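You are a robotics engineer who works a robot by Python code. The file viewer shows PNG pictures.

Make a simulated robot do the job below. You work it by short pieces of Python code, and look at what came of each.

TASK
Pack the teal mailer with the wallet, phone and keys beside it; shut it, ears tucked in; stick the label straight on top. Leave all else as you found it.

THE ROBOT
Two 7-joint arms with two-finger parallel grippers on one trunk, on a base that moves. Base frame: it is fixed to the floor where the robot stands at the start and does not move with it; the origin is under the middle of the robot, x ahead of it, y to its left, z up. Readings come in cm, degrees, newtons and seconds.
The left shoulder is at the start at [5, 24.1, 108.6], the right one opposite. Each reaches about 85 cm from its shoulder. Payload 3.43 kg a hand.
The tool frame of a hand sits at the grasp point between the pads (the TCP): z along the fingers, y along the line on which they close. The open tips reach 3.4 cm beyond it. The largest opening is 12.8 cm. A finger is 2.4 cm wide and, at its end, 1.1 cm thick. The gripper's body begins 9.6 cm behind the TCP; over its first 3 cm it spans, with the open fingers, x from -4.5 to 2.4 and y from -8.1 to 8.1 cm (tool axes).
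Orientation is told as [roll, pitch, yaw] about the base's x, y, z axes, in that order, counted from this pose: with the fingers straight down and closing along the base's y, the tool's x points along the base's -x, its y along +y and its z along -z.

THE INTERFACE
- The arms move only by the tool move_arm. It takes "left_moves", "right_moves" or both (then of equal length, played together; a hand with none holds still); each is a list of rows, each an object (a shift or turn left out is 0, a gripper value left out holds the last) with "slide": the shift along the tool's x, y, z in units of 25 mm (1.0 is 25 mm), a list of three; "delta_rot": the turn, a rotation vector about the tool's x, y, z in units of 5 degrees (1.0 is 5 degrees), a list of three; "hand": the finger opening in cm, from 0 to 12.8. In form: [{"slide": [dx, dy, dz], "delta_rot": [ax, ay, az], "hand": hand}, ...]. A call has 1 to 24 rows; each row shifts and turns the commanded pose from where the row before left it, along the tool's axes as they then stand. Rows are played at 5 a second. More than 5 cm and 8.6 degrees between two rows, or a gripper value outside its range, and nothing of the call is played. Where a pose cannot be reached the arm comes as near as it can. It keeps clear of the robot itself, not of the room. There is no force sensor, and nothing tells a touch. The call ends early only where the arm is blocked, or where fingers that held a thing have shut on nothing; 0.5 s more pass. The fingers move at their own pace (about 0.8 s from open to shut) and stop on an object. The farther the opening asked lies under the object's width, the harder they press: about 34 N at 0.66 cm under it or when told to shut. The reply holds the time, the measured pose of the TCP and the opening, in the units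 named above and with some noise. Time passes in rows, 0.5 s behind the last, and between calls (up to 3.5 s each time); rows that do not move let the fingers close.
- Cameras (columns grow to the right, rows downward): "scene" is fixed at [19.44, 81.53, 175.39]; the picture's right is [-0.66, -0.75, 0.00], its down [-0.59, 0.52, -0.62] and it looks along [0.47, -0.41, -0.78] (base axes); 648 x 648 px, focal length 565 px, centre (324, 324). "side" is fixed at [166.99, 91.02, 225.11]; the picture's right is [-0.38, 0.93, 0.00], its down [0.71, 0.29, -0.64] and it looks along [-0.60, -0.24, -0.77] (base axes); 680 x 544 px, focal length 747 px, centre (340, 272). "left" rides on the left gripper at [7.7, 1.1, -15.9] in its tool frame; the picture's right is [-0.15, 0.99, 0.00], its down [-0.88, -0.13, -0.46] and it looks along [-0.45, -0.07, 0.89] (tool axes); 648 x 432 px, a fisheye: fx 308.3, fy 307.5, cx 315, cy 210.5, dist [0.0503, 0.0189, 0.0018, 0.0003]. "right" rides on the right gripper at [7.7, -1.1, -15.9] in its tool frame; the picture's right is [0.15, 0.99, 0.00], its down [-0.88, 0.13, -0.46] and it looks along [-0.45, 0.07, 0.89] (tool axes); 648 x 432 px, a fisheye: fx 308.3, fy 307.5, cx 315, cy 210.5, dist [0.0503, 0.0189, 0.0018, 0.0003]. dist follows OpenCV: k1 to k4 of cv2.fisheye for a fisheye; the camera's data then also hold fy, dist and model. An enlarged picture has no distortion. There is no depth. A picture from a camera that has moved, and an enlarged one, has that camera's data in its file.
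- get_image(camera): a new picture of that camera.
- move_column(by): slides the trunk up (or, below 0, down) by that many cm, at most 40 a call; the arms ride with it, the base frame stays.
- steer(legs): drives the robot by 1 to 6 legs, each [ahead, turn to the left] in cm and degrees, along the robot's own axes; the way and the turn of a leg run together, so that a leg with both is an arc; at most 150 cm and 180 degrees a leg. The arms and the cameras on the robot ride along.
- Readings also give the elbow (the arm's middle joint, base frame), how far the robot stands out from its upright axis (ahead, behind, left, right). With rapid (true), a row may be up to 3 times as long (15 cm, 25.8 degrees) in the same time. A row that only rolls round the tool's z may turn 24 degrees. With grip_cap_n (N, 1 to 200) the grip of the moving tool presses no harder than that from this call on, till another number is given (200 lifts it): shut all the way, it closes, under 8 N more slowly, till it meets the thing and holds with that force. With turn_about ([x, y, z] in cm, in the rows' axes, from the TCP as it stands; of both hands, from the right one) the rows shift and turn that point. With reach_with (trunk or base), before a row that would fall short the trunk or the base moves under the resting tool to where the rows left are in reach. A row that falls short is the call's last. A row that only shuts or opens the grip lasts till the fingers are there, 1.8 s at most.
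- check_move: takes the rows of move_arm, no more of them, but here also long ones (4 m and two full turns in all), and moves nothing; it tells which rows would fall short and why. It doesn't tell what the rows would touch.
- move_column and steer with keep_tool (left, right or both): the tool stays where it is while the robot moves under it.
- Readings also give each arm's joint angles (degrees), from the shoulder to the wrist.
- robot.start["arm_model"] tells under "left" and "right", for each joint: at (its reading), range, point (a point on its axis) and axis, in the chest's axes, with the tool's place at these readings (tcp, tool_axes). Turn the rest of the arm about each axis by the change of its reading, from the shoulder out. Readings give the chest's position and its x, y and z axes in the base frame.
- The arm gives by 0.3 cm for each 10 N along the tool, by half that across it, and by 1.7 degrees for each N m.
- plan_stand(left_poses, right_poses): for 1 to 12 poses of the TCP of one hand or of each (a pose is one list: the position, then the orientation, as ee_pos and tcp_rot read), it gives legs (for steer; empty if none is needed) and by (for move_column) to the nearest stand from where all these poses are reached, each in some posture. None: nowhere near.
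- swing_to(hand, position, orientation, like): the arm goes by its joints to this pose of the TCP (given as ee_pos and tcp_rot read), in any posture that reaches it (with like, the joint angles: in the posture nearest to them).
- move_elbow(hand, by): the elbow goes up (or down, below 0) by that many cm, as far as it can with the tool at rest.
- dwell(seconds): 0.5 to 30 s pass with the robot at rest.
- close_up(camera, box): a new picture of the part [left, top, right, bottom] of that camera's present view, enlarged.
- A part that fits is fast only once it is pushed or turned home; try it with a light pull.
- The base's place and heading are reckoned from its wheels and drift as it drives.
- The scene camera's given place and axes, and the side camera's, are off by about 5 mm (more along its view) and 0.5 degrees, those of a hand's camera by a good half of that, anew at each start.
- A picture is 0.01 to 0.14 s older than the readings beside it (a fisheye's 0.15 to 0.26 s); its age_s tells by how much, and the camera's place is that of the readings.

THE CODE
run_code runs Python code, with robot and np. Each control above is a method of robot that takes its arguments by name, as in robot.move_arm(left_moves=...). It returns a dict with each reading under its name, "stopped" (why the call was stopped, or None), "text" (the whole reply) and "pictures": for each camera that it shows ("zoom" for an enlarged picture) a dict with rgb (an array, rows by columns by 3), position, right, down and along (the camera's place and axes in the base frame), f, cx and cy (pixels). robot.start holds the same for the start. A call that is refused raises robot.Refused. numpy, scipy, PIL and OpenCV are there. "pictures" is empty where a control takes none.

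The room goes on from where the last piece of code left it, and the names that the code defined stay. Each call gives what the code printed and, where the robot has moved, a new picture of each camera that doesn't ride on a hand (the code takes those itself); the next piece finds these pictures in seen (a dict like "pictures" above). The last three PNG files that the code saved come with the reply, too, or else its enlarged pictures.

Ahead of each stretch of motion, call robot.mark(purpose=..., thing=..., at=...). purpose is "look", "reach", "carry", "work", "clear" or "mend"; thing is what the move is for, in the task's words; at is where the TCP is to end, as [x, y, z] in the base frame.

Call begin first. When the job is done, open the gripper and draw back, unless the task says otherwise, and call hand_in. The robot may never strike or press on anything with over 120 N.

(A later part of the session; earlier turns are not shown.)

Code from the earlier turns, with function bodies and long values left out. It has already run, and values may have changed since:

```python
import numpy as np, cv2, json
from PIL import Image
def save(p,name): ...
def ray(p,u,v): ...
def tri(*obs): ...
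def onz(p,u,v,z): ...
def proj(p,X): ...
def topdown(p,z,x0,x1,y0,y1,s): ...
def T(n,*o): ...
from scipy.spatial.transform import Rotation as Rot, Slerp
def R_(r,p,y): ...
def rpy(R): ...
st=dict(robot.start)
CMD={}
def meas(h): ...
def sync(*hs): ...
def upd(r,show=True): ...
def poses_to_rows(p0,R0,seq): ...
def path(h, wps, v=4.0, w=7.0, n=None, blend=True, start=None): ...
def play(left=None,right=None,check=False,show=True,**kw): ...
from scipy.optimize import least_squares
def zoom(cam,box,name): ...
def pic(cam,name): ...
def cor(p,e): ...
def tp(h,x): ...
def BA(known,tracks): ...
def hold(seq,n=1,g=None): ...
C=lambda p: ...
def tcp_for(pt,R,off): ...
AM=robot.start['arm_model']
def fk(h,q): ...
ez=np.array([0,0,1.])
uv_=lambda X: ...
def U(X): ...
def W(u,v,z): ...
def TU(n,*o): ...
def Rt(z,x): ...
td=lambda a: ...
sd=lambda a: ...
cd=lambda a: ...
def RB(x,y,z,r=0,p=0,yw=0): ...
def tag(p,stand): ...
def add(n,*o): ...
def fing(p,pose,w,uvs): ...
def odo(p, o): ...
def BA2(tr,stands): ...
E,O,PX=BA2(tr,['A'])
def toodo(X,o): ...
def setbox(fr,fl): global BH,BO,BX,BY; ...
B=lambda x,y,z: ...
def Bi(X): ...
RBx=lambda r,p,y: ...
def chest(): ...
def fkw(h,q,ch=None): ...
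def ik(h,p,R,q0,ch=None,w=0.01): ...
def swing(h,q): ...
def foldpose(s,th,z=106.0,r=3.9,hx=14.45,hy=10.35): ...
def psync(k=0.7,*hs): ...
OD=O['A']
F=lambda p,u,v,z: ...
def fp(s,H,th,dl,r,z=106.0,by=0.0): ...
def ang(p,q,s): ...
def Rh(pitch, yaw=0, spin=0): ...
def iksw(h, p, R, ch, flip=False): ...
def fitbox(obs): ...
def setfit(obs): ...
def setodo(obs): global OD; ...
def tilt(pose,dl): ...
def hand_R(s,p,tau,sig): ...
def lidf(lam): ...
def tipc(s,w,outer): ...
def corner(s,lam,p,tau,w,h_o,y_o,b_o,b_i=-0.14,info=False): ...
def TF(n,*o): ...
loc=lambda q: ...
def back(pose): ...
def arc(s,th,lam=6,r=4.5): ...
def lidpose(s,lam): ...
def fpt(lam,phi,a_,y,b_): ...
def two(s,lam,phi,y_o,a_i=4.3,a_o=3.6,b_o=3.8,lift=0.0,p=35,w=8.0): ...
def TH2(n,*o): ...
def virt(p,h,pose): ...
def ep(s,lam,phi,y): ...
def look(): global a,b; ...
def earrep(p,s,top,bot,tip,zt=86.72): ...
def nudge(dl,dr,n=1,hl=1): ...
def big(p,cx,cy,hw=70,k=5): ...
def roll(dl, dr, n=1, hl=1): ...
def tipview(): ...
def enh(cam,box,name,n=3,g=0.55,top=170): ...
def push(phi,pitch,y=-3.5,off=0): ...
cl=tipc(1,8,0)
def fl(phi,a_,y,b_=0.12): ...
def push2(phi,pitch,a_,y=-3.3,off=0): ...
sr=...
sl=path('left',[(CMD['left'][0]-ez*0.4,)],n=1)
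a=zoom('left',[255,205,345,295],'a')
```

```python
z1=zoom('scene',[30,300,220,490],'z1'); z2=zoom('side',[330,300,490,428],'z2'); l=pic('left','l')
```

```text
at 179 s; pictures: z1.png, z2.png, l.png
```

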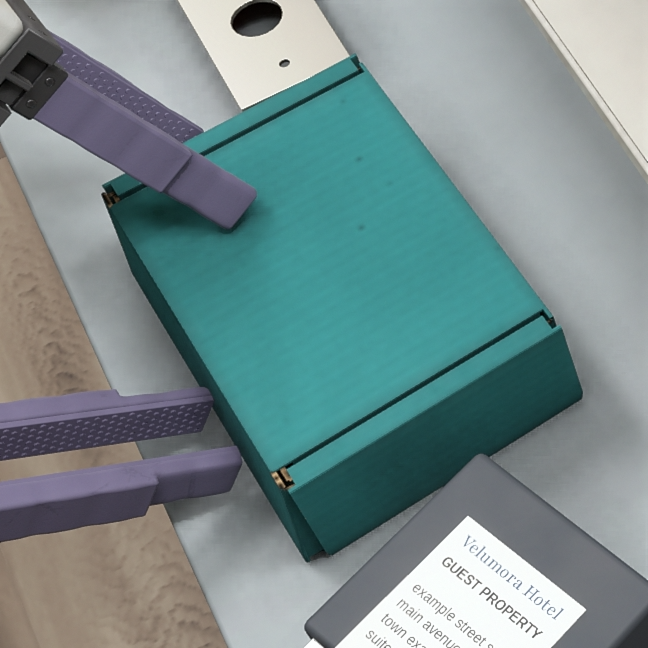

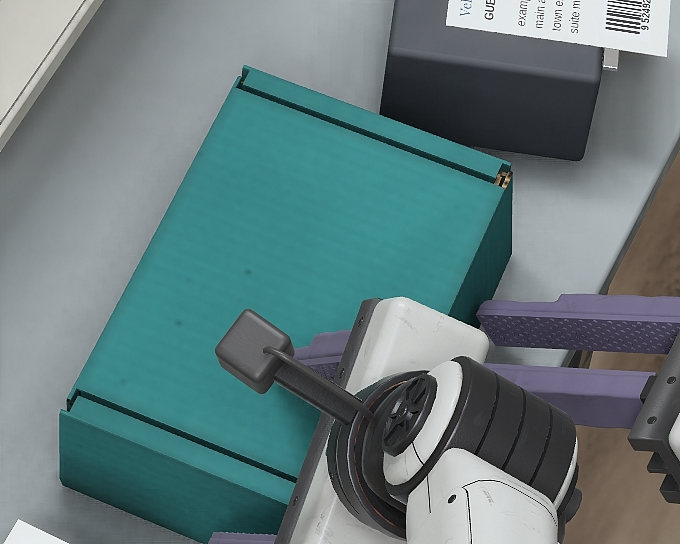

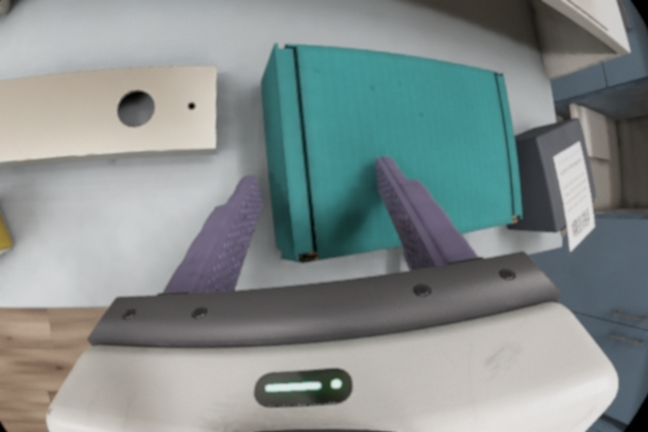

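```python
BR=TF('BR',(z1,560,326),(z2,245,66)); BL=TF('BL',(z1,355,55),(z2,60,411)); FR=TF('FR',(z1,290,489),(z2,511,164)); print('FL',F(z1,103,186,93))
TF('flap bottom R',(z1,309,561),(z2,512,253))
def lp(X,Y,z,R): return tcp_for(B(X,Y,z),R,[-1.2,0,3.4]),R
Rb=Rh(24)
psync(0.0)
pl,Rl=CMD['left']; print(Bi(pl+Rl@[-1.2,0,3.4]))
sl=[(pl+ez*1.2+BX*0.5,Rl,None)]
Rm=Slerp([0,1],Rot.from_matrix([Rl,Rb]))(0.5).as_matrix()
sl+=path('left',[lp(9,8.0,95.6,Rm),lp(17.0,-1.5,94.6,Rb),lp(18.3,-2,90.8,Rb)],v=3.2,w=5,start=sl[-1][:2])
for p,R,g in sl: print(Bi(p+R@cl),Bi(p+R@tipc(1,8,1)),Bi(p+R@[10.7,0,-14.4]))
play(left=sl,check=True)
```

```text
BR [ 16.53 -10.45  92.96] 0.01
BL [15.19 12.06 92.91] 0.05
FR [  2.02 -11.32  93.  ] 0.04
FL [ 0.62 11.06 93.  ]
flap bottom R [  0.99 -11.04  85.96] 0.05
[ 3.62  8.94 90.83]
[ 4.5  5.2 93.4] [ 3.74 12.67 90.65] [  7.32  16.53 111.79]
[ 5.64  4.91 94.1 ] [ 4.97 12.5  91.68] [  8.6   15.4  112.96]
[ 7.72  4.4  95.38] [ 7.21 12.18 93.56] [ 10.9   13.34 114.99]
[ 9.72  3.42 96.18] [ 9.35 11.31 94.88] [ 13.06  10.97 116.34]
[11.5   1.23 95.79] [11.22  9.16 94.8 ] [ 14.93   7.92 116.23]
[13.28 -0.96 95.4 ] [13.1   7.01 94.73] [ 16.79   4.86 116.09]
[15.07 -3.15 95.01] [14.97  4.85 94.66] [ 18.64   1.81 115.92]
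[16.85 -5.32 94.63] [16.85  2.68 94.6 ] [ 20.48  -1.25 115.72]
[17.87 -5.84 92.05] [17.87  2.16 92.05] [ 21.5   -1.84 113.15]
[18.3 -6.  90.8] [18.3  2.  90.8] [ 21.93  -2.   111.9 ]
left hand would fall short: row 8, 9, 10 (row 8: the arm is stretched; short by 0.9 cm and 1.0 degrees; no clear posture reaches the last pose from here; it does with the base 10.0 cm ahead and 0.0 to the left; it does with the tool turned by [-18.0, 22.0, -9.0] degrees about the base axes; with reach_with the robot looks for a place from which the rows are in reach)
at 179 s; pictures: scene, side
```

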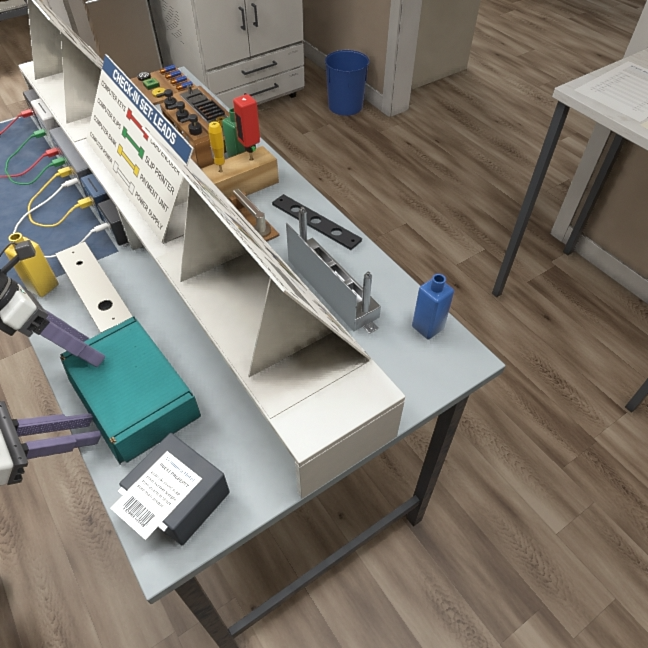

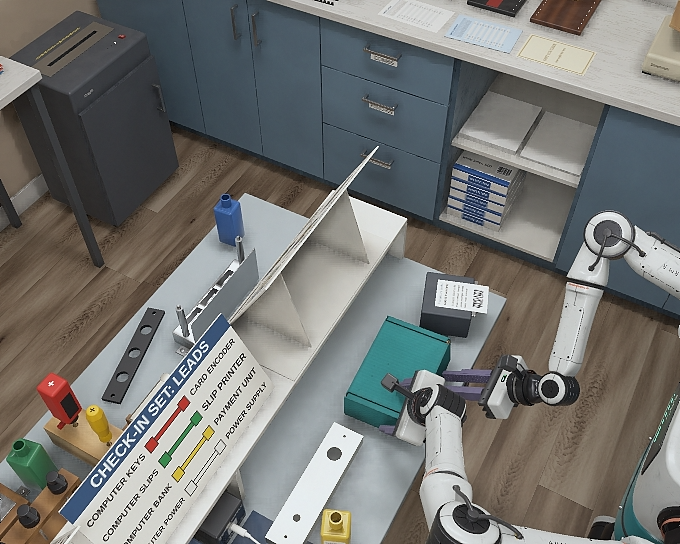

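```python
z5=zoom('scene',[100,425,235,560],'z5'); z6=zoom('side',[410,262,500,334],'z6'); z7=zoom('right',[470,60,630,220],'z7')
for k in ('lTL','lTR','lBL','lBR'): print(k,Bi(toodo(PX[k],OD)))
print(np.array(AM['right']['range']))
```

```text
lTL [  8.37 -17.57  93.36]
lTR [ 10.73 -24.84  93.41]
lBL [ -2.51 -21.17  93.31]
lBR [-9.000e-02 -2.844e+01  9.326e+01]
[[ -66.  170.]
 [ -23.  147.]
 [-147.  147.]
 [   2.  144.]
 [-164.  164.]
 [-115.  115.]
 [-172.  172.]]
at 179 s; pictures: z5.png, z6.png, z7.png
```

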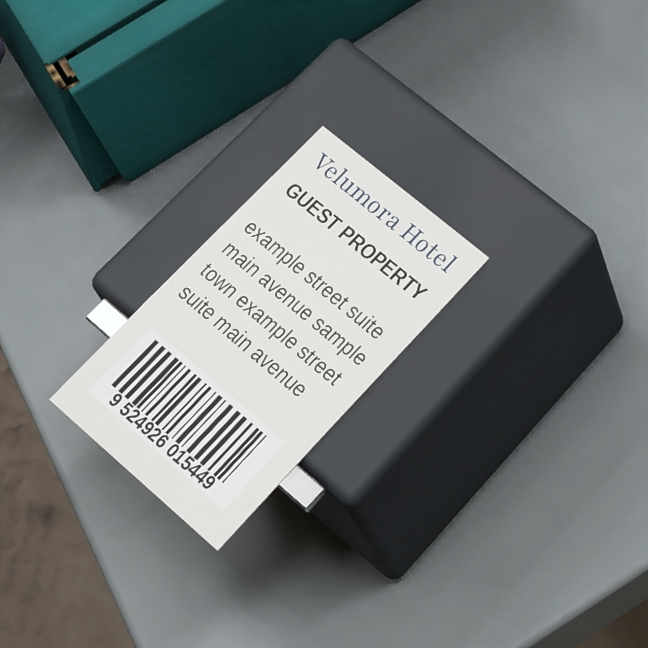

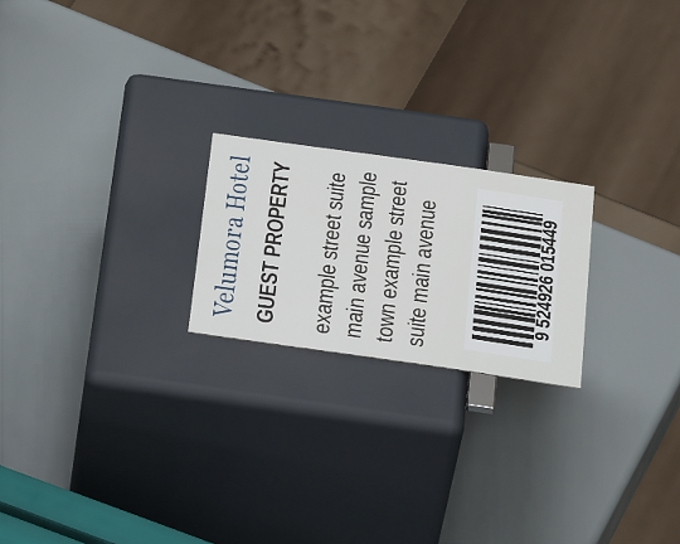

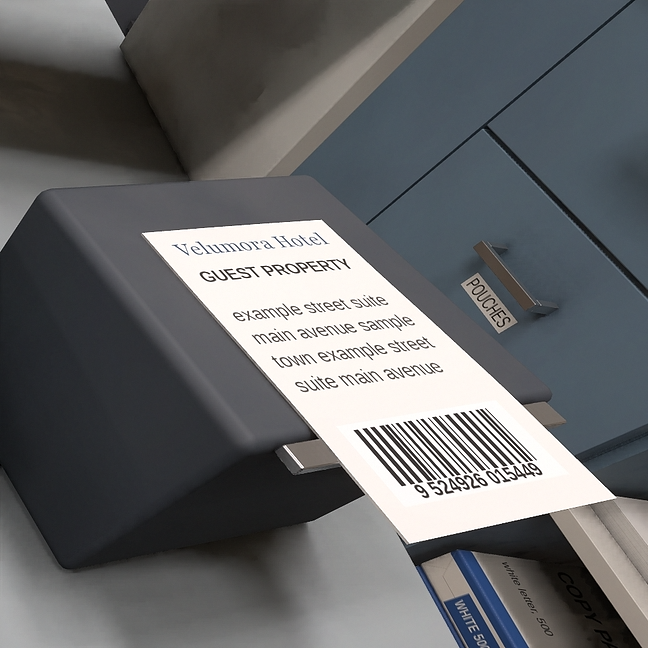

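```python
LT=dict(TL=TF('TL',(z5,323,126),(z6,188,332),(z7,141,233)),TR=TF('TR',(z5,489,259),(z6,213,133),(z7,322,220)),BL=TF('BL',(z5,49,400),(z6,581,388),(z7,410,544)),BR=TF('BR',(z5,218,551),(z6,595,186),(z7,617,497)))
TF('bar L front',(z5,87,317),(z6,493,408),(z7,299,468)); TF('bar R front',(z5,309,506),(z6,514,146),(z7,567,421))
LD=(LT['TL']+LT['TR']-LT['BL']-LT['BR'])/2; print(np.linalg.norm(LD),np.degrees(np.arctan2(LD@BY,LD@BX)))
LYAW=np.degrees(np.arctan2(LD@BY,LD@BX)); LD[2]=0; LD/=np.linalg.norm(LD); LE=(LT['BL']+LT['BR'])/2
q0=np.array(st['right_joint angles'])
def track(h,seq,q,ch=None):
    worst=0
    for p,R,g in seq:
        q,e=ik(h,p,R,q,ch); worst=max(worst,e)
    return q,worst
for spin in (90,-90):
    R1=Rh(90,0,spin); R2=Rh(90,LYAW,spin); R3=Rh(82,0,spin)
    print('spin',spin,'camera side Y',(R1[:,0]@BY).round(1))
    P=[(tcp_for(B(-3,3,90),R1,[0,0,3.4]),R1),(tcp_for(B(0.5,7,89),R1,[0,0,3.4]),R1),(tcp_for(LE-LD*4,R2,[0,0,3.4]),R2),(tcp_for(LE+LD*2,R2,[0,0,3.4]),R2),(tcp_for(B(4.5,0,94.5),R3,[0,0,3.4]),R3)]
    q=q0; s0=CMD['right']
    for p in P:
        q,e=track('right',path('right',[p],start=s0),q); s0=p; print(q.round(),round(e,2),Bi(fkw('right',q)[2]) if np.shape(fkw('right',q)[2])==(3,) else '')
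```

```text
TL [  8.41 -17.48  93.35] 0.15
TR [ 10.81 -24.75  93.38] 0.18
BL [ -2.47 -21.16  93.28] 0.09
BR [-4.000e-02 -2.841e+01  9.331e+01] 0.16
bar L front [ -0.49 -19.26  93.22] 0.13
bar R front [  2.7  -28.72  93.29] 0.11
11.467049533336818 18.668457808270077
spin 90 camera side Y 1.0
[  85.  -19. -147.   99. -164.  110.   61.] 3.24 
[  82.  -23. -147.   87. -164.  102.   57.] 3.09 
[ 108.   15. -147.  136. -164.  102.   55.] 22.42 
[ 113.   20. -147.  125. -164.   81.   47.] 22.12 
[  99.  -10. -147.  103. -164.   91.   61.] 19.65 
spin -90 camera side Y -1.0
[  75.   16.  -96.  113. -164.   90.  172.] 20.01 
[  75.    6.  -99.   98. -164.   85.  172.] 19.9 
[ -24.   50.   -8.  111. -145.  -15.   96.] 19.51 
[  -9.   46.  -16.  104. -146.   -9.   96.] 0.0 
[ -11.  -23.  -11.  102. -164.    9.   50.] 5.22
at 179 s; pictures: none, as the robot has not moved
```

```python
lo,hi=np.array(AM['right']['range']).T
def ik3(h,p,R,j3,q0,ch=None):
    def full(x): return np.r_[x[:2],j3,x[2:]]
    def res(x):
        pp,RR,_=fkw(h,full(x),ch); return np.r_[pp-p,np.degrees(Rot.from_matrix(RR@R.T).as_rotvec())*.5]
    s=least_squares(res,np.delete(q0,2)); return full(s.x),np.linalg.norm(s.fun)
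for off in (0,30,50):
  for nm,pt,R in (('label',LE+LD*2,Rh(90,LYAW+off,90)),('lid',B(4,0,94.5),Rh(85,off,90))):
    p=tcp_for(pt,R,[0,0,3.4]); q=q0.copy(); q[6]=60; print(off,nm)
    for j3 in (-145,-125,-100,-75,-50,-25,0):
        q,e=ik3('right',p,R,j3,q); print('   ',q.round(),round(e,1))
```

```text
0 label
    [  85.   58. -145.  104. -252.   64.   66.] 0.0
    [  71.   65. -125.  104. -258.   54.   63.] 0.0
    [  51.   68. -100.  104. -263.   46.   62.] 0.0
    [  31.   68.  -75.  104. -269.   38.   61.] 0.0
    [  11.   64.  -50.  104. -276.   29.   62.] 0.0
    [  -5.   53.  -25.  104. -297.   15.   73.] 0.0
    [ -12.   29.    0.  104. -246.  -16.    4.] 0.0
0 lid
    [  93.   -6. -145.  102. -174.   96.   56.] 0.0
    [  77.   11. -125.  102. -195.   95.   33.] 0.0
    [  55.   19. -100.  102. -213.   85.   12.] 0.0
    [  33.   18.  -75.  102. -227.   71.   -5.] 0.0
    [  12.    7.  -50.  102. -238.   51.  -22.] 0.0
    [  -7.  -17.  -25.  102. -242.   23.  -48.] 0.0
    [ -16.  -51.    0.  102. -308.  -14.  -13.] 0.0
30 label
    [  85.   55. -145.   76. -298.   66.  112.] 0.0
    [  74.   61. -125.   76. -311.   59.  118.] 0.0
    [  58.   64. -100.   76. -325.   54.  125.] 0.0
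    [  41.   64.  -75.   76. -340.   50.  134.] 0.0
    [  25.   60.  -50.   76. -358.   48.  145.] 0.0
    [  13.   51.  -25.   76. -383.   51.  160.] 0.0
    [   8.   35.    0.   76. -413.   61.  176.] 0.0
30 lid
    [  92.   22. -145.  106. -222.   67.   56.] 0.0
    [  78.   34. -125.  106. -227.   54.   41.] 0.0
    [  59.   40. -100.  106. -229.   41.   26.] 0.0
    [  39.   40.  -75.  106. -226.   30.    8.] 0.0
    [  20.   32.  -50.  106. -206.   19.  -28.] 0.0
    [   4.   13.  -25.  106. -148.   20. -108.] 0.0
    [  -2.  -18.    0.  106. -131.   43. -155.] 0.0
50 label
    [  75.   41. -145.   41. -308.   91.  134.] 0.0
    [  70.   45. -125.   41. -324.   86.  138.] 0.0
    [  61.   48. -100.   41. -343.   83.  144.] 0.0
    [  51.   48.  -75.   41. -362.   83.  151.] 0.0
    [  42.   44.  -50.   41. -381.   84.  158.] 0.0
    [  36.   38.  -25.   41. -403.   88.  165.] 0.0
    [  34.   30.    0.   41. -426.   95.  170.] 0.0
50 lid
    [  92.   29. -145.   94. -258.   50.   82.] 0.0
    [  81.   39. -125.   94. -270.   35.   80.] 0.0
    [  63.   45. -100.   94. -287.   21.   84.] 0.0
    [  45.   44.  -75.   94. -327.   10.  114.] 0.0
    [  29.   37.  -50.   94. -414.   14.  189.] 0.0
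    [  15.   22.  -25.   94. -447.   32.  205.] 0.0
    [  10.   -2.    0.   94. -467.   57.  200.] 0.0
at 179 s; pictures: none, as the robot has not moved
```

```python
Rp=Rh(56,2.5)
def rp(X,Y,z,R=Rp): return tcp_for(B(X,Y,z),R,[1.2,0,3.4]),R
sr=path('right',[rp(-0.8,-2.0,88.8,Rh(55)),rp(-1.2,4.0,88.3),rp(-0.2,4.8,88.15)],n=6)
sr+=path('right',[rp(1.25,4.9,88.15)],n=4,start=sr[-1][:2])
r=play(right=sr,check=True)
if 'every row' in r['text']:
    robot.mark(purpose='work',thing='teal mailer: push the front flap home',at=[float(x) for x in sr[-1][0]])
    play(right=sr)
    print(Bi(tp('right',[-1.2,0,3.4])),Bi(tp('right',[1.2,0,3.4])),Bi(tp('left',cl)))
    z1=zoom('scene',[30,300,220,490],'z1'); Image.fromarray(enh('scene',[100,425,145,470],None,top=200)).save('z3.png'); a=zoom('left',[255,205,345,295],'a')
```

```text
every row is in reach
t 181.2 stopped None base [98.75, 131.04, -103.2] chest z 121.64
  left [94.36, 74.3, 94.94] [23.7, 22.5, 96.5] w 7.99 q [104.6, 30.1, -121.9, 99.5, -108.0, 40.4, 96.0] elb [128.82, 91.51, 127.63]
  right [90.3, 81.82, 89.17] [-0.4, 55.7, 83.6] w 2.96 q [92.3, -0.6, -129.7, 104.1, -155.7, 75.7, 128.0] elb [69.06, 101.42, 121.63]
  err right [0.3  0.58 0.11] [ 0.3 -0.3  0.4]
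[-0.73  5.08 86.26] [ 0.62  5.14 88.25] [ 4.77  5.15 93.09]
at 181 s; pictures: scene, side, z1.png, z3.png, a.png
```

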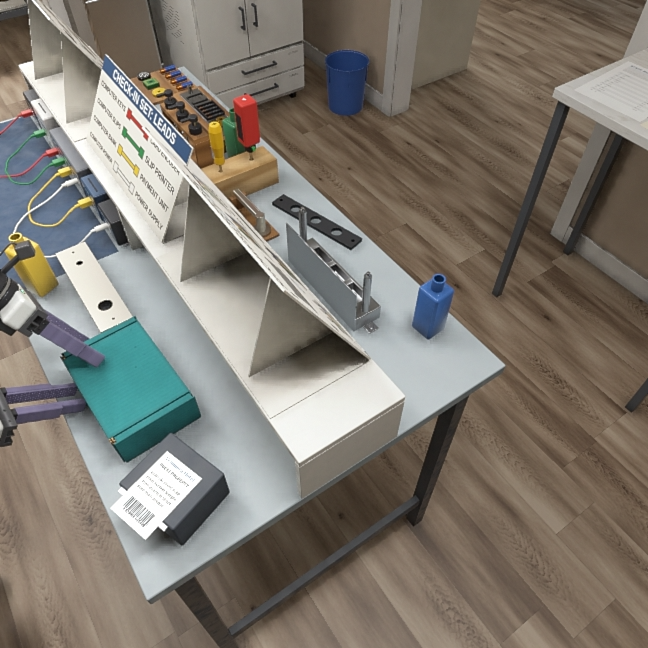

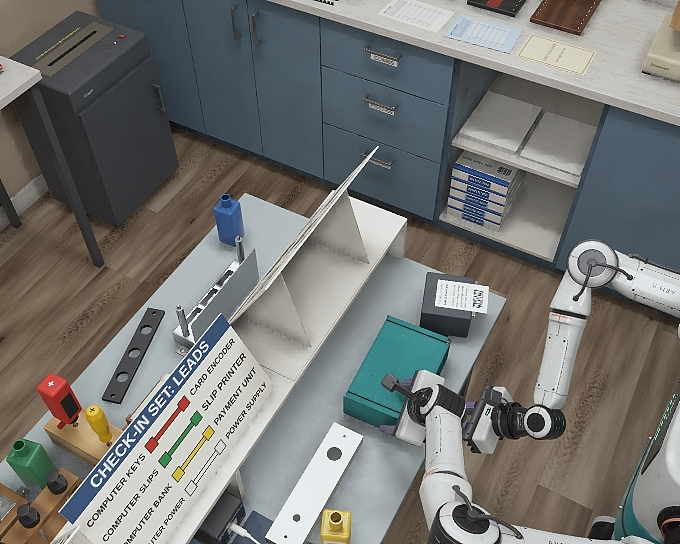

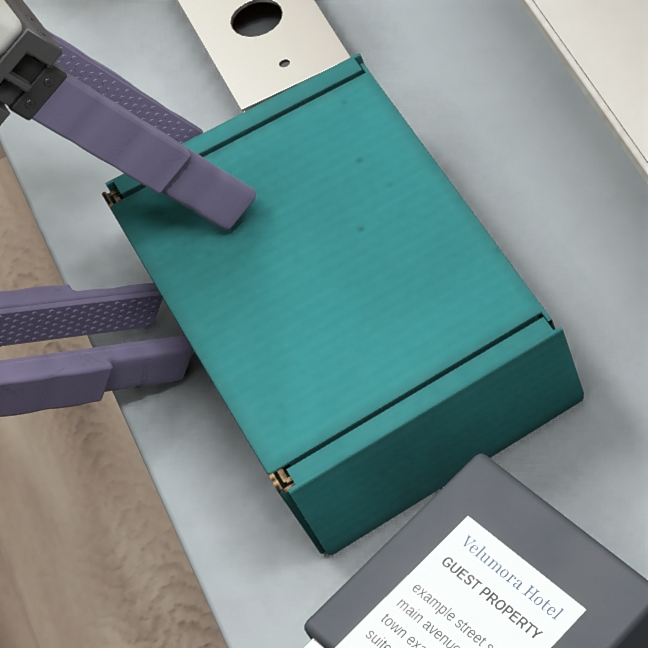

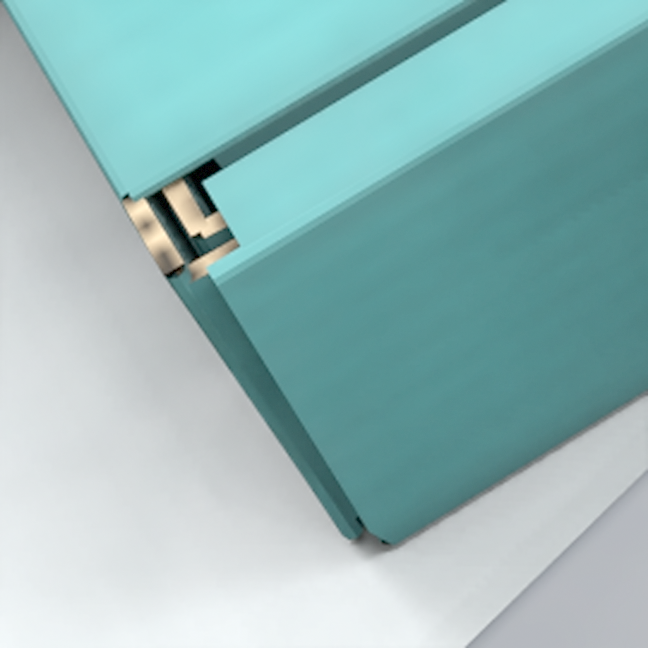

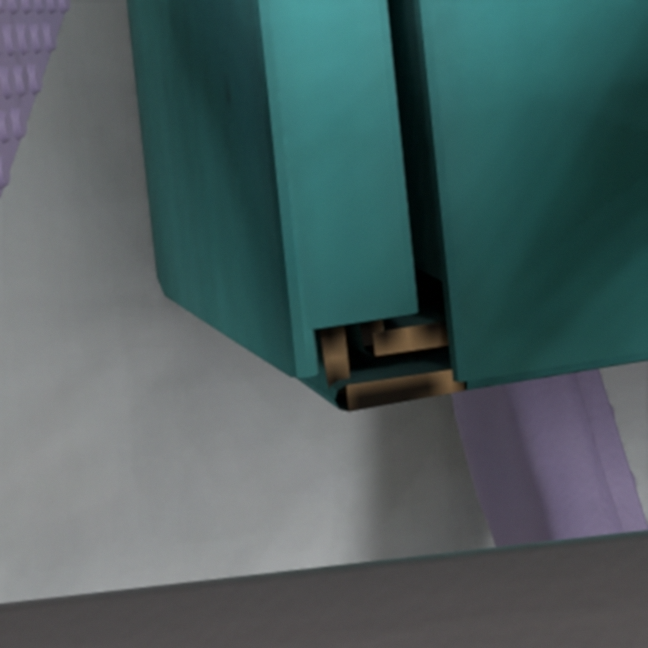

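```python
q0=np.array(st['right_joint angles'])
RL=Rh(90,LYAW,-90)
pre=tcp_for(LE-LD*5.0,RL,[0,0,3.4])
for j3 in (-130,-115,-100):
    qg,e=ik3('right',pre,RL,j3,np.array([71,65,-125,110,-78,-54,63.])); print(qg.round(),e)
qg,e=ik3('right',pre,RL,-115,np.array([71,65,-125,110,-78,-54,63.]))
def show(qa,qb,n=9):
    for t in np.linspace(0,1,n):
        p,R,pts=fkw('right',qa+(qb-qa)*t); print('  tip',Bi(p+R[:,2]*3.4),'z-axis',np.round([R[:,2]@BX,R[:,2]@BY,R[2,2]],2),'wrist',Bi(pts[5]),'elbow',Bi(pts[3]))
for tgt in (rp(-8,0,95,Rh(52,8)),rp(-13,-12,97,Rh(38,25,-20))):
    qa,e=track('right',path('right',[tgt]),q0); print(qa.round(),e); show(qa,qg)
```

```text
[  70.   75. -130.  111.  -87.  -58.   65.] 2.329370752511583e-14
[  57.   77. -115.  111.  -89.  -54.   65.] 6.839228340204952e-11
[  44.   78. -100.  111.  -91.  -51.   65.] 3.3670626016735354e-14
[ 105.   12. -128.  133. -153.   81.  128.] 0.0027193459334649605
  tip [-8.73 -0.1  94.05] z-axis [ 0.78  0.11 -0.62] wrist [-29.8   -3.06 110.68] elbow [-20.85 -25.63 128.42]
  tip [-13.2    0.11  87.05] z-axis [ 0.53  0.19 -0.83] wrist [-27.54  -4.95 109.36] elbow [-21.58 -29.84 125.15]
  tip [-17.99   1.82  83.35] z-axis [ 0.28  0.35 -0.89] wrist [-25.63  -7.58 107.48] elbow [-23.22 -33.8  122.01]
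  tip [-20.98   4.12  82.95] z-axis [ 0.12  0.56 -0.82] wrist [-24.29 -10.91 105.13] elbow [-25.71 -37.44 119.22]
  tip [-20.75   5.39  84.86] z-axis [ 0.11  0.75 -0.65] wrist [-23.74 -14.89 102.45] elbow [-28.94 -40.69 116.97]
  tip [-17.29   3.79  87.65] z-axis [ 0.25  0.86 -0.44] wrist [-24.13 -19.41  99.64] elbow [-32.73 -43.51 115.44]
  tip [-12.06  -2.05  90.07] z-axis [ 0.5   0.83 -0.26] wrist [-25.57 -24.37  96.98] elbow [-36.91 -45.83 114.74]
  tip [ -7.48 -12.45  91.74] z-axis [ 0.76  0.64 -0.11] wrist [-28.08 -29.63  94.76] elbow [-41.24 -47.62 114.95]
  tip [ -5.99 -26.38  93.29] z-axis [ 0.95  0.32 -0.  ] wrist [-31.57 -35.03  93.3 ] elbow [-45.5  -48.86 116.07]
[ 132.   51. -147.  144. -138.   41.  103.] 0.8297595631219763
  tip [-13.32 -12.    96.15] z-axis [ 0.55  0.26 -0.8 ] wrist [-28.05 -19.12 117.63] elbow [-35.73 -43.15 134.  ]
  tip [-15.63  -7.56  93.76] z-axis [ 0.41  0.46 -0.79] wrist [-26.58 -19.9  115.13] elbow [-35.12 -44.24 130.58]
  tip [-16.82  -3.92  93.29] z-axis [ 0.32  0.63 -0.7 ] wrist [-25.5  -21.02 112.3 ] elbow [-35.21 -45.22 127.26]
  tip [-16.44  -1.8   94.04] z-axis [ 0.31  0.77 -0.56] wrist [-24.89 -22.49 109.2 ] elbow [-35.95 -46.09 124.19]
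  tip [-14.51  -1.81  95.16] z-axis [ 0.38  0.83 -0.4 ] wrist [-24.85 -24.33 105.88] elbow [-37.23 -46.84 121.49]
  tip [-11.55  -4.34  95.87] z-axis [ 0.52  0.82 -0.24] wrist [-25.47 -26.52 102.48] elbow [-38.97 -47.49 119.27]
  tip [-8.48 -9.51 95.72] z-axis [ 0.68  0.72 -0.13] wrist [-26.79 -29.06  99.12] elbow [-41.02 -48.04 117.61]
  tip [ -6.33 -17.06  94.71] z-axis [ 0.83  0.55 -0.05] wrist [-28.84 -31.91  96.  ] elbow [-43.24 -48.49 116.53]
  tip [ -5.99 -26.38  93.29] z-axis [ 0.95  0.32 -0.  ] wrist [-31.57 -35.03  93.3 ] elbow [-45.5  -48.86 116.07]
at 181 s; pictures: none, as the robot has not moved
```

```python
pre=tcp_for(LE-LD*6.0,RL,[0,0,3.4])
qg,e=ik3('right',pre,RL,-115,np.array([71,65,-125,110,-78,-54,63.])); print(qg.round())
for tgt in (rp(-10,1,95,Rh(42,40,0)),rp(-10,1,95,Rh(46,50,0)),rp(-10,1,95,Rh(46,50,-25))):
    qa,e=track('right',path('right',[rp(-2,4.5,89),tgt]),q0); print(qa.round(),e); show(qa,qg)
```

```text
[  56.   78. -115.  112.  -90.  -55.   65.]
[ 123.   24. -142.  133. -158.   34.  107.] 0.00672462863001951
  tip [-10.68   0.43  94.2 ] z-axis [ 0.51  0.43 -0.74] wrist [-24.52 -11.18 114.26] elbow [-26.18 -31.91 135.98]
  tip [-14.77   2.36  91.3 ] z-axis [ 0.32  0.55 -0.77] wrist [-23.54 -12.42 112.12] elbow [-26.   -35.17 131.64]
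  tip [-17.71   4.42  90.78] z-axis [ 0.19  0.69 -0.7 ] wrist [-22.82 -14.23 109.63] elbow [-26.85 -38.16 127.38]
  tip [-18.55   5.61  91.99] z-axis [ 0.15  0.82 -0.55] wrist [-22.54 -16.6  106.81] elbow [-28.67 -40.85 123.5 ]
  tip [-17.04   4.91  93.84] z-axis [ 0.22  0.9  -0.37] wrist [-22.89 -19.52 103.75] elbow [-31.35 -43.21 120.21]
  tip [-13.76   1.47  95.23] z-axis [ 0.38  0.9  -0.2 ] wrist [-24.01 -22.93 100.62] elbow [-34.68 -45.22 117.74]
  tip [-9.97 -5.14 95.47] z-axis [ 0.59  0.8  -0.08] wrist [-26.   -26.76  97.64] elbow [-38.45 -46.86 116.22]
  tip [ -7.24 -14.78  94.58] z-axis [ 0.8   0.6  -0.02] wrist [-28.86 -30.94  95.1 ] elbow [-42.37 -48.13 115.75]
  tip [ -6.94 -26.7   93.29] z-axis [ 0.95  0.32 -0.  ] wrist [-32.52 -35.35  93.3 ] elbow [-46.19 -49.01 116.33]
[ 113.   39. -135.  131. -156.   27.   80.] 0.39352425293609866
  tip [-10.54   0.36  94.14] z-axis [ 0.46  0.55 -0.69] wrist [-23.02 -14.51 112.89] elbow [-28.12 -38.7  130.01]
  tip [-13.58   1.69  92.31] z-axis [ 0.33  0.66 -0.67] wrist [-22.5  -16.13 110.53] elbow [-28.99 -40.67 126.66]
  tip [-15.43   2.7   92.16] z-axis [ 0.26  0.77 -0.58] wrist [-22.35 -18.08 107.94] elbow [-30.44 -42.45 123.59]
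  tip [-15.65   2.74  93.08] z-axis [ 0.26  0.85 -0.45] wrist [-22.65 -20.35 105.21] elbow [-32.42 -44.04 120.93]
  tip [-14.25   1.14  94.29] z-axis [ 0.34  0.89 -0.3 ] wrist [-23.47 -22.9  102.42] elbow [-34.82 -45.43 118.78]
  tip [-11.76  -2.57  95.11] z-axis [ 0.49  0.86 -0.17] wrist [-24.88 -25.72  99.69] elbow [-37.53 -46.63 117.2 ]
  tip [-9.04 -8.58 95.14] z-axis [ 0.66  0.75 -0.07] wrist [-26.87 -28.76  97.15] elbow [-40.42 -47.62 116.26]
  tip [ -7.13 -16.79  94.39] z-axis [ 0.83  0.56 -0.02] wrist [-29.44 -31.99  94.97] elbow [-43.35 -48.42 115.97]
  tip [ -6.94 -26.7   93.29] z-axis [ 0.95  0.32 -0.  ] wrist [-32.52 -35.35  93.3 ] elbow [-46.19 -49.01 116.33]
[ 117.   35. -140.  131. -163.   26.  116.] 0.006897603241289427
  tip [-10.87   0.75  94.22] z-axis [ 0.46  0.55 -0.69] wrist [-23.36 -14.12 112.98] elbow [-27.52 -37.   132.05]
  tip [-14.27   2.03  92.01] z-axis [ 0.32  0.65 -0.69] wrist [-22.77 -15.54 110.66] elbow [-28.09 -39.29 128.32]
  tip [-16.53   3.25  91.73] z-axis [ 0.22  0.76 -0.61] wrist [-22.52 -17.36 108.11] elbow [-29.39 -41.38 124.84]
  tip [-17.02   3.6   92.74] z-axis [ 0.21  0.86 -0.47] wrist [-22.71 -19.57 105.39] elbow [-31.34 -43.25 121.78]
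  tip [-15.62   2.31  94.19] z-axis [ 0.29  0.91 -0.31] wrist [-23.43 -22.14 102.56] elbow [-33.83 -44.88 119.26]
  tip [-12.84  -1.26  95.25] z-axis [ 0.44  0.88 -0.17] wrist [-24.76 -25.06  99.78] elbow [-36.72 -46.28 117.4 ]
  tip [-9.68 -7.42 95.38] z-axis [ 0.63  0.77 -0.07] wrist [-26.74 -28.27  97.18] elbow [-39.86 -47.43 116.28]
  tip [ -7.34 -16.08  94.56] z-axis [ 0.82  0.58 -0.01] wrist [-29.34 -31.72  94.96] elbow [-43.08 -48.34 115.92]
  tip [ -6.94 -26.7   93.29] z-axis [ 0.95  0.32 -0.  ] wrist [-32.52 -35.35  93.3 ] elbow [-46.19 -49.01 116.33]
at 181 s; pictures: none, as the robot has not moved
```

```python
psync(0.8)
sr=path('right',[rp(-2,4.6,89),rp(-10,0,95.5,Rh(46,50,0))],v=3.0,w=6.5)
pl,Rl=CMD['left']
sl=[(pl+BX*0.3,Rl,None),(pl+BX*0.4+ez*1.5,Rl,None)]
sl+=path('left',[(tcp_for(B(6,9.5,96.5),Rl,[0,0,3.4]),None,None),(tcp_for(B(9,9,98),Rl,[0,0,3.4]),None,0)],n=6,start=sl[-1][:2])
r=play(left=sl,right=sr,check=True)
if 'every row' in r['text']:
    robot.mark(purpose='clear',thing='teal mailer',at=[float(x) for x in sr[-1][0]])
    play(left=sl,right=sr)
    show(np.array(st['right_joint angles']),qg)
    z1=zoom('scene',[30,300,220,490],'z1'); Image.fromarray(enh('scene',[100,425,145,470],None,top=200)).save('z3.png'); r_=pic('right','r')
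```

```text
right hand would fall short: row 5, 6, 7, 8 (row 5: joint 5 at its end (1 is at the shoulder); short by 0.8 cm and 4.0 degrees; another posture of the arm reaches the last pose; with reach_with the robot looks for a place from which the rows are in reach)
at 181 s; pictures: scene, side
```

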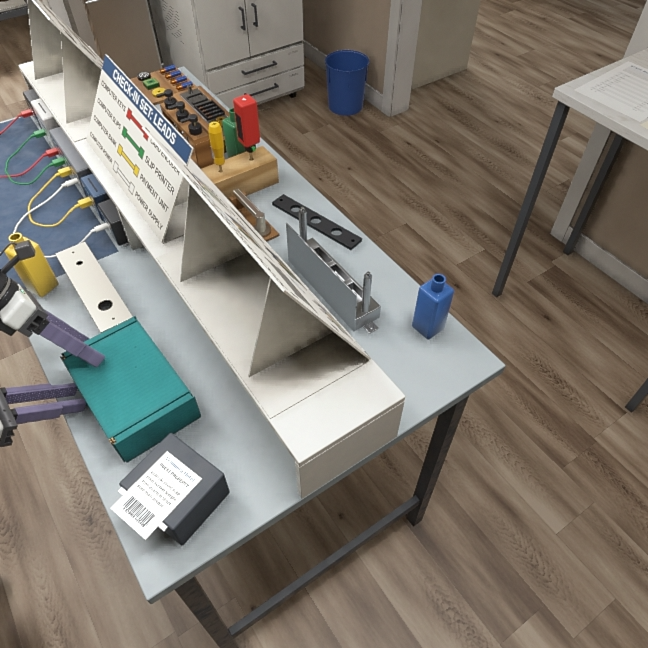

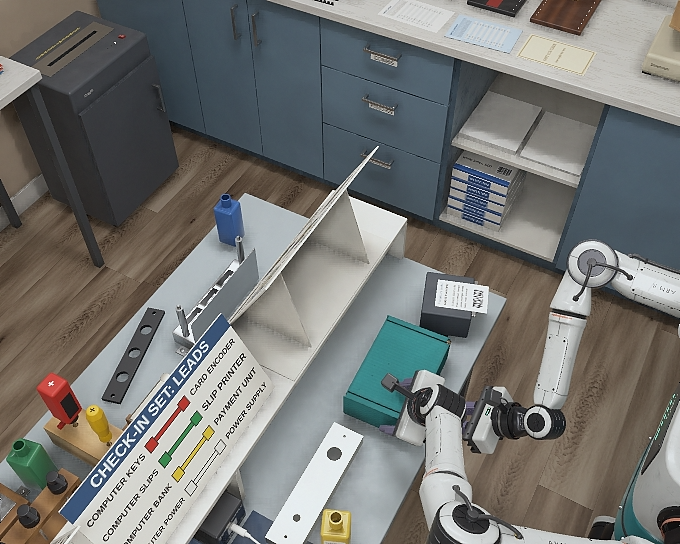

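```python
for X,Y,z,p_,y_ in ((-10,3,96,41,45),(-10,3,96,38,40),(-9,3,96,36,35),(-9,3,96,33,35)):
    sr=path('right',[rp(-2,4.6,89.2,Rh(52,5)),rp(X,Y,z,Rh(p_,y_,0))],v=3.0,w=6.5)
    print(p_,y_); r=play(left=sl,right=sr,check=True)
    if 'every row' in r['text']:
        qa,e=track('right',sr,q0); print(qa.round()); show(qa,qg); break
```

```text
41 45
every row is in reach
[ 125.   22. -140.  131. -152.   28.  100.]
  tip [-10.64   2.36  95.21] z-axis [ 0.46  0.46 -0.75] wrist [-23.17 -10.16 115.59] elbow [-26.35 -31.03 137.01]
  tip [-14.39   4.41  93.06] z-axis [ 0.29  0.6  -0.75] wrist [-22.18 -11.65 113.31] elbow [-25.92 -34.45 132.55]
  tip [-16.78   6.22  93.02] z-axis [ 0.18  0.74 -0.65] wrist [-21.51 -13.69 110.64] elbow [-26.59 -37.61 128.14]
  tip [-17.12   6.86  94.32] z-axis [ 0.16  0.86 -0.49] wrist [-21.33 -16.26 107.61] elbow [-28.32 -40.44 124.05]
  tip [-15.36   5.49  95.9 ] z-axis [ 0.24  0.92 -0.31] wrist [-21.82 -19.34 104.33] elbow [-30.97 -42.93 120.57]
  tip [-12.19   1.45  96.79] z-axis [ 0.41  0.9  -0.16] wrist [-23.15 -22.86 100.99] elbow [-34.34 -45.05 117.93]
  tip [-8.83 -5.49 96.46] z-axis [ 0.61  0.79 -0.05] wrist [-25.4  -26.77  97.84] elbow [-38.2  -46.77 116.29]
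  tip [ -6.7  -15.11  95.03] z-axis [ 0.81  0.59 -0.01] wrist [-28.55 -30.97  95.18] elbow [-42.25 -48.09 115.75]
  tip [ -6.94 -26.7   93.29] z-axis [ 0.95  0.32 -0.  ] wrist [-32.52 -35.35  93.3 ] elbow [-46.19 -49.01 116.33]
at 181 s; pictures: scene, side
```

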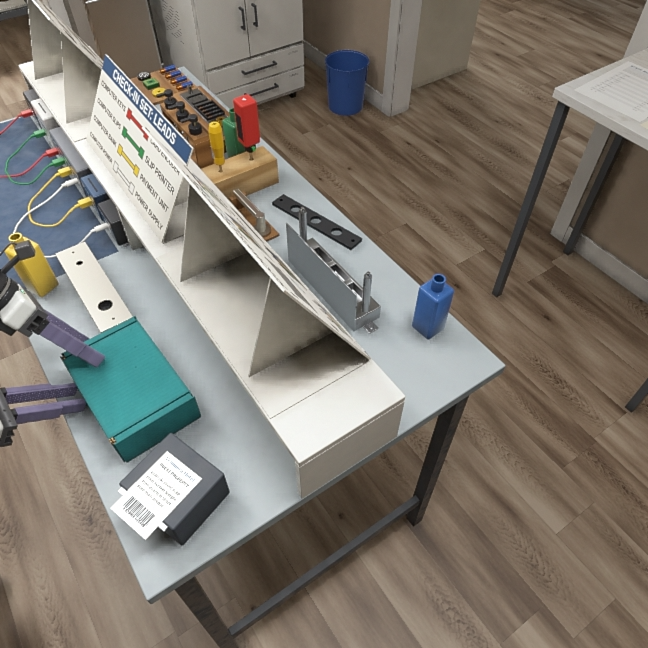

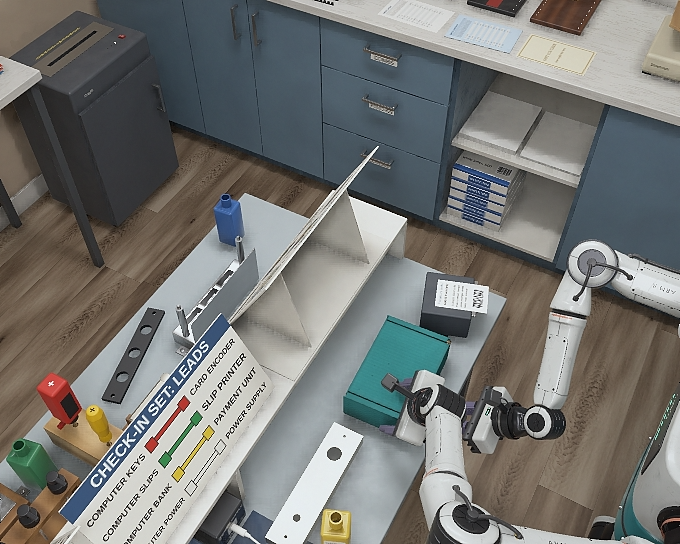

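```python
robot.mark(purpose='clear',thing='teal mailer',at=[float(x) for x in sr[-1][0]])
play(left=sl,right=sr)
show(np.array(st['right_joint angles']),qg)
z1=zoom('scene',[30,300,220,490],'z1'); Image.fromarray(enh('scene',[100,425,145,470],None,top=200)).save('z3.png'); l=pic('left','l'); r_=pic('right','r')
save(z1,'z1.png'); Image.fromarray(enh('scene',[100,425,145,470],None,top=200)).save('z3.png'); Image.fromarray(np.hstack([l['rgb'],r_['rgb']])).save('hands.png')
```

```text
t 183.3 stopped None base [98.76, 131.04, -103.2] chest z 121.49
  left [93.57, 71.2, 100.0] [21.8, 21.5, 95.2] w 0.0 q [108.3, 27.8, -118.1, 90.9, -92.1, 45.3, 80.6] elb [127.8, 91.82, 129.54]
  right [87.55, 91.2, 97.46] [0.1, 41.1, 125.7] w 3.0 q [112.5, 32.1, -127.7, 130.1, -139.5, 36.8, 77.4] elb [53.75, 110.8, 130.94]
  err left [-0.08  0.4  -0.89] [ 1.  -1.3 -0.5]
  err right [-0.09 -0.52 -0.32] [-0.1  0.  -0.4]
  tip [-10.08   2.42  94.84] z-axis [ 0.47  0.46 -0.75] wrist [-22.74 -10.04 115.17] elbow [-25.78 -35.59 130.73]
  tip [-12.92   4.02  93.01] z-axis [ 0.33  0.6  -0.73] wrist [-21.69 -12.2  112.73] elbow [-26.6  -38.14 127.14]
  tip [-14.47   5.1   92.85] z-axis [ 0.25  0.73 -0.63] wrist [-21.11 -14.73 109.92] elbow [-28.13 -40.46 123.81]
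  tip [-14.38   4.99  93.67] z-axis [ 0.25  0.84 -0.49] wrist [-21.14 -17.59 106.83] elbow [-30.29 -42.54 120.9 ]
  tip [-12.75   3.05  94.68] z-axis [ 0.34  0.88 -0.33] wrist [-21.86 -20.74 103.62] elbow [-32.97 -44.37 118.53]
  tip [-10.21  -1.14  95.23] z-axis [ 0.49  0.85 -0.19] wrist [-23.34 -24.14 100.44] elbow [-36.03 -45.93 116.83]
  tip [-7.7  -7.69 94.98] z-axis [ 0.66  0.74 -0.09] wrist [-25.61 -27.74  97.49] elbow [-39.33 -47.21 115.84]
  tip [ -6.26 -16.39  94.08] z-axis [ 0.83  0.56 -0.03] wrist [-28.63 -31.47  94.98] elbow [-42.69 -48.22 115.63]
  tip [ -6.73 -26.64  93.07] z-axis [ 0.95  0.32 -0.  ] wrist [-32.31 -35.29  93.11] elbow [-45.94 -48.95 116.17]
at 183 s; pictures: scene, side, z1.png, z3.png, hands.png
```

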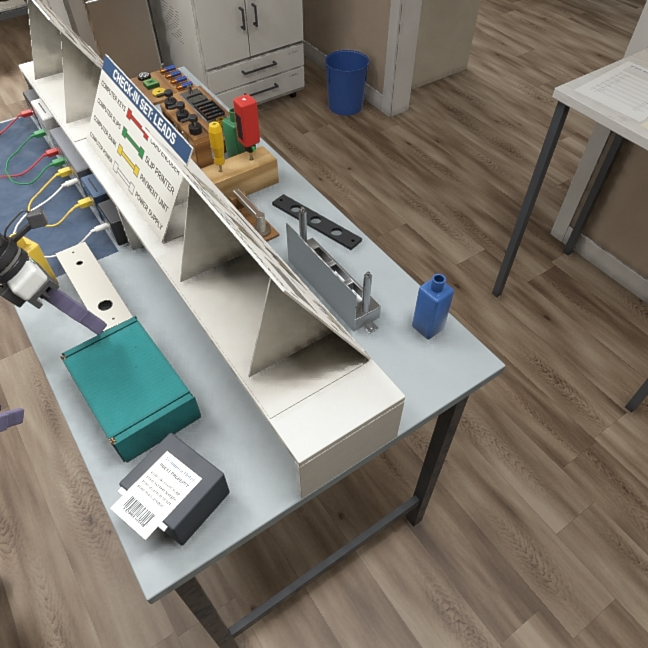

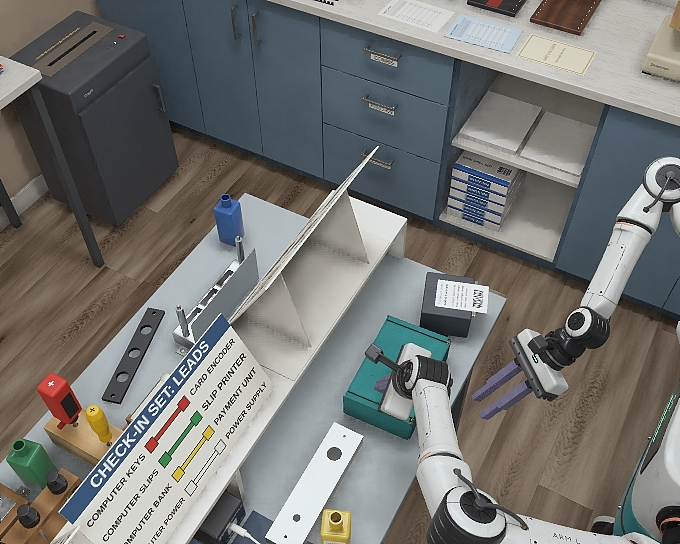

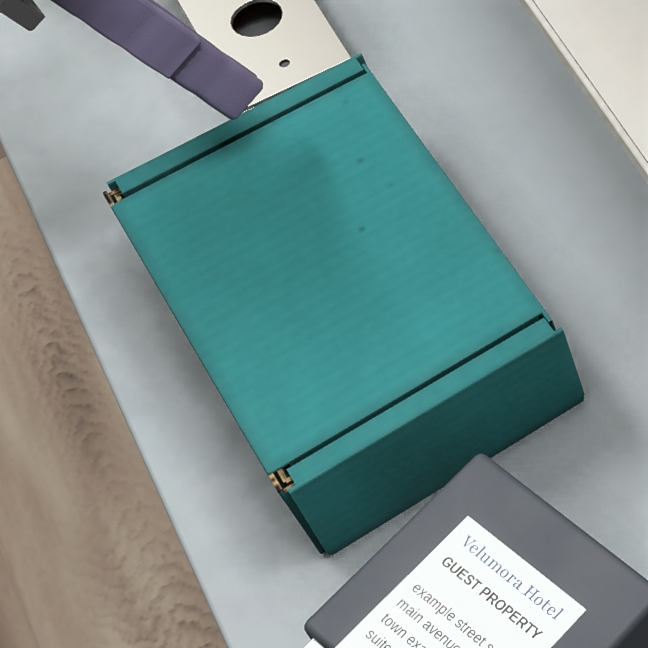

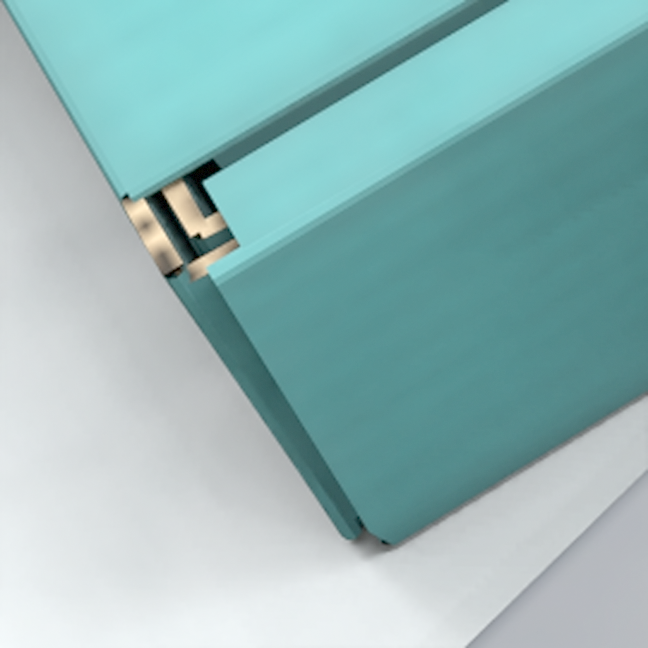

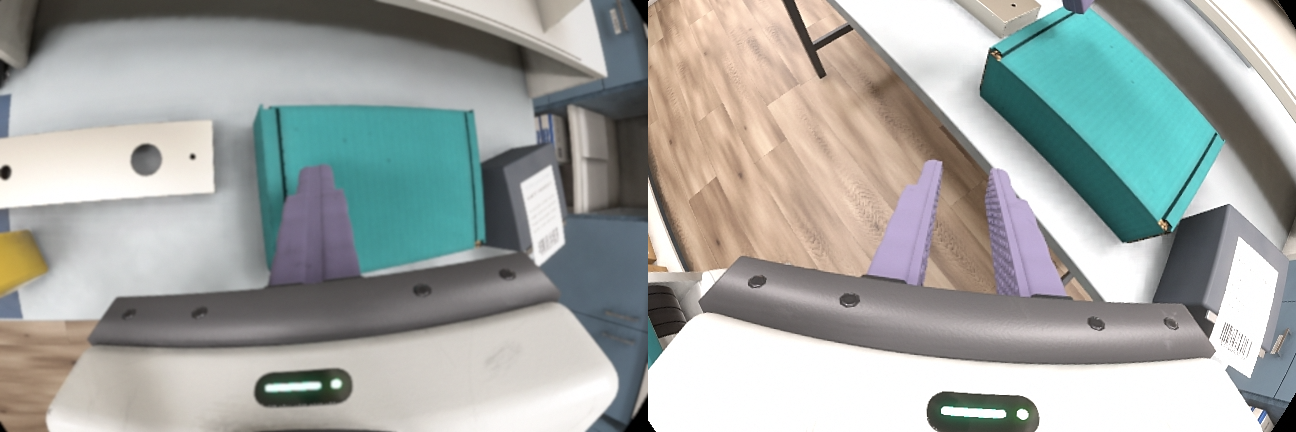

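```python
sync()
zr=zoom('right',[325,0,585,260],'zr'); zs=z1
qg,e=ik3('right',pre,RL,-115,qg)
robot.mark(purpose='reach',thing='label',at=[float(x) for x in tcp_for(LE+LD*1.9,RL,[0,0,3.4])])
print(swing('right',qg))
print(Bi(tp('right',[0,0,3.4])))
r_=pic('right','r'); z5=zoom('scene',[60,425,235,600],'z5'); save(zr,'zr.png')
```

```text
t 186.2 stopped None base [98.76, 131.04, -103.2] chest z 121.5
  left [93.59, 71.2, 99.97] [21.8, 21.5, 95.1] w 0.0 q [108.3, 27.8, -118.1, 91.0, -92.2, 45.2, 80.7] elb [127.8, 91.82, 129.54]
  right [59.13, 94.2, 93.34] [-90.1, -0.1, 9.6] w 3.0 q [52.6, 78.6, -111.3, 112.4, -90.9, -54.2, 64.9] elb [43.7, 133.22, 116.55]
True
[ -6.99 -26.68  93.35]
at 186 s; pictures: scene, side, r.png, z5.png, zr.png
```

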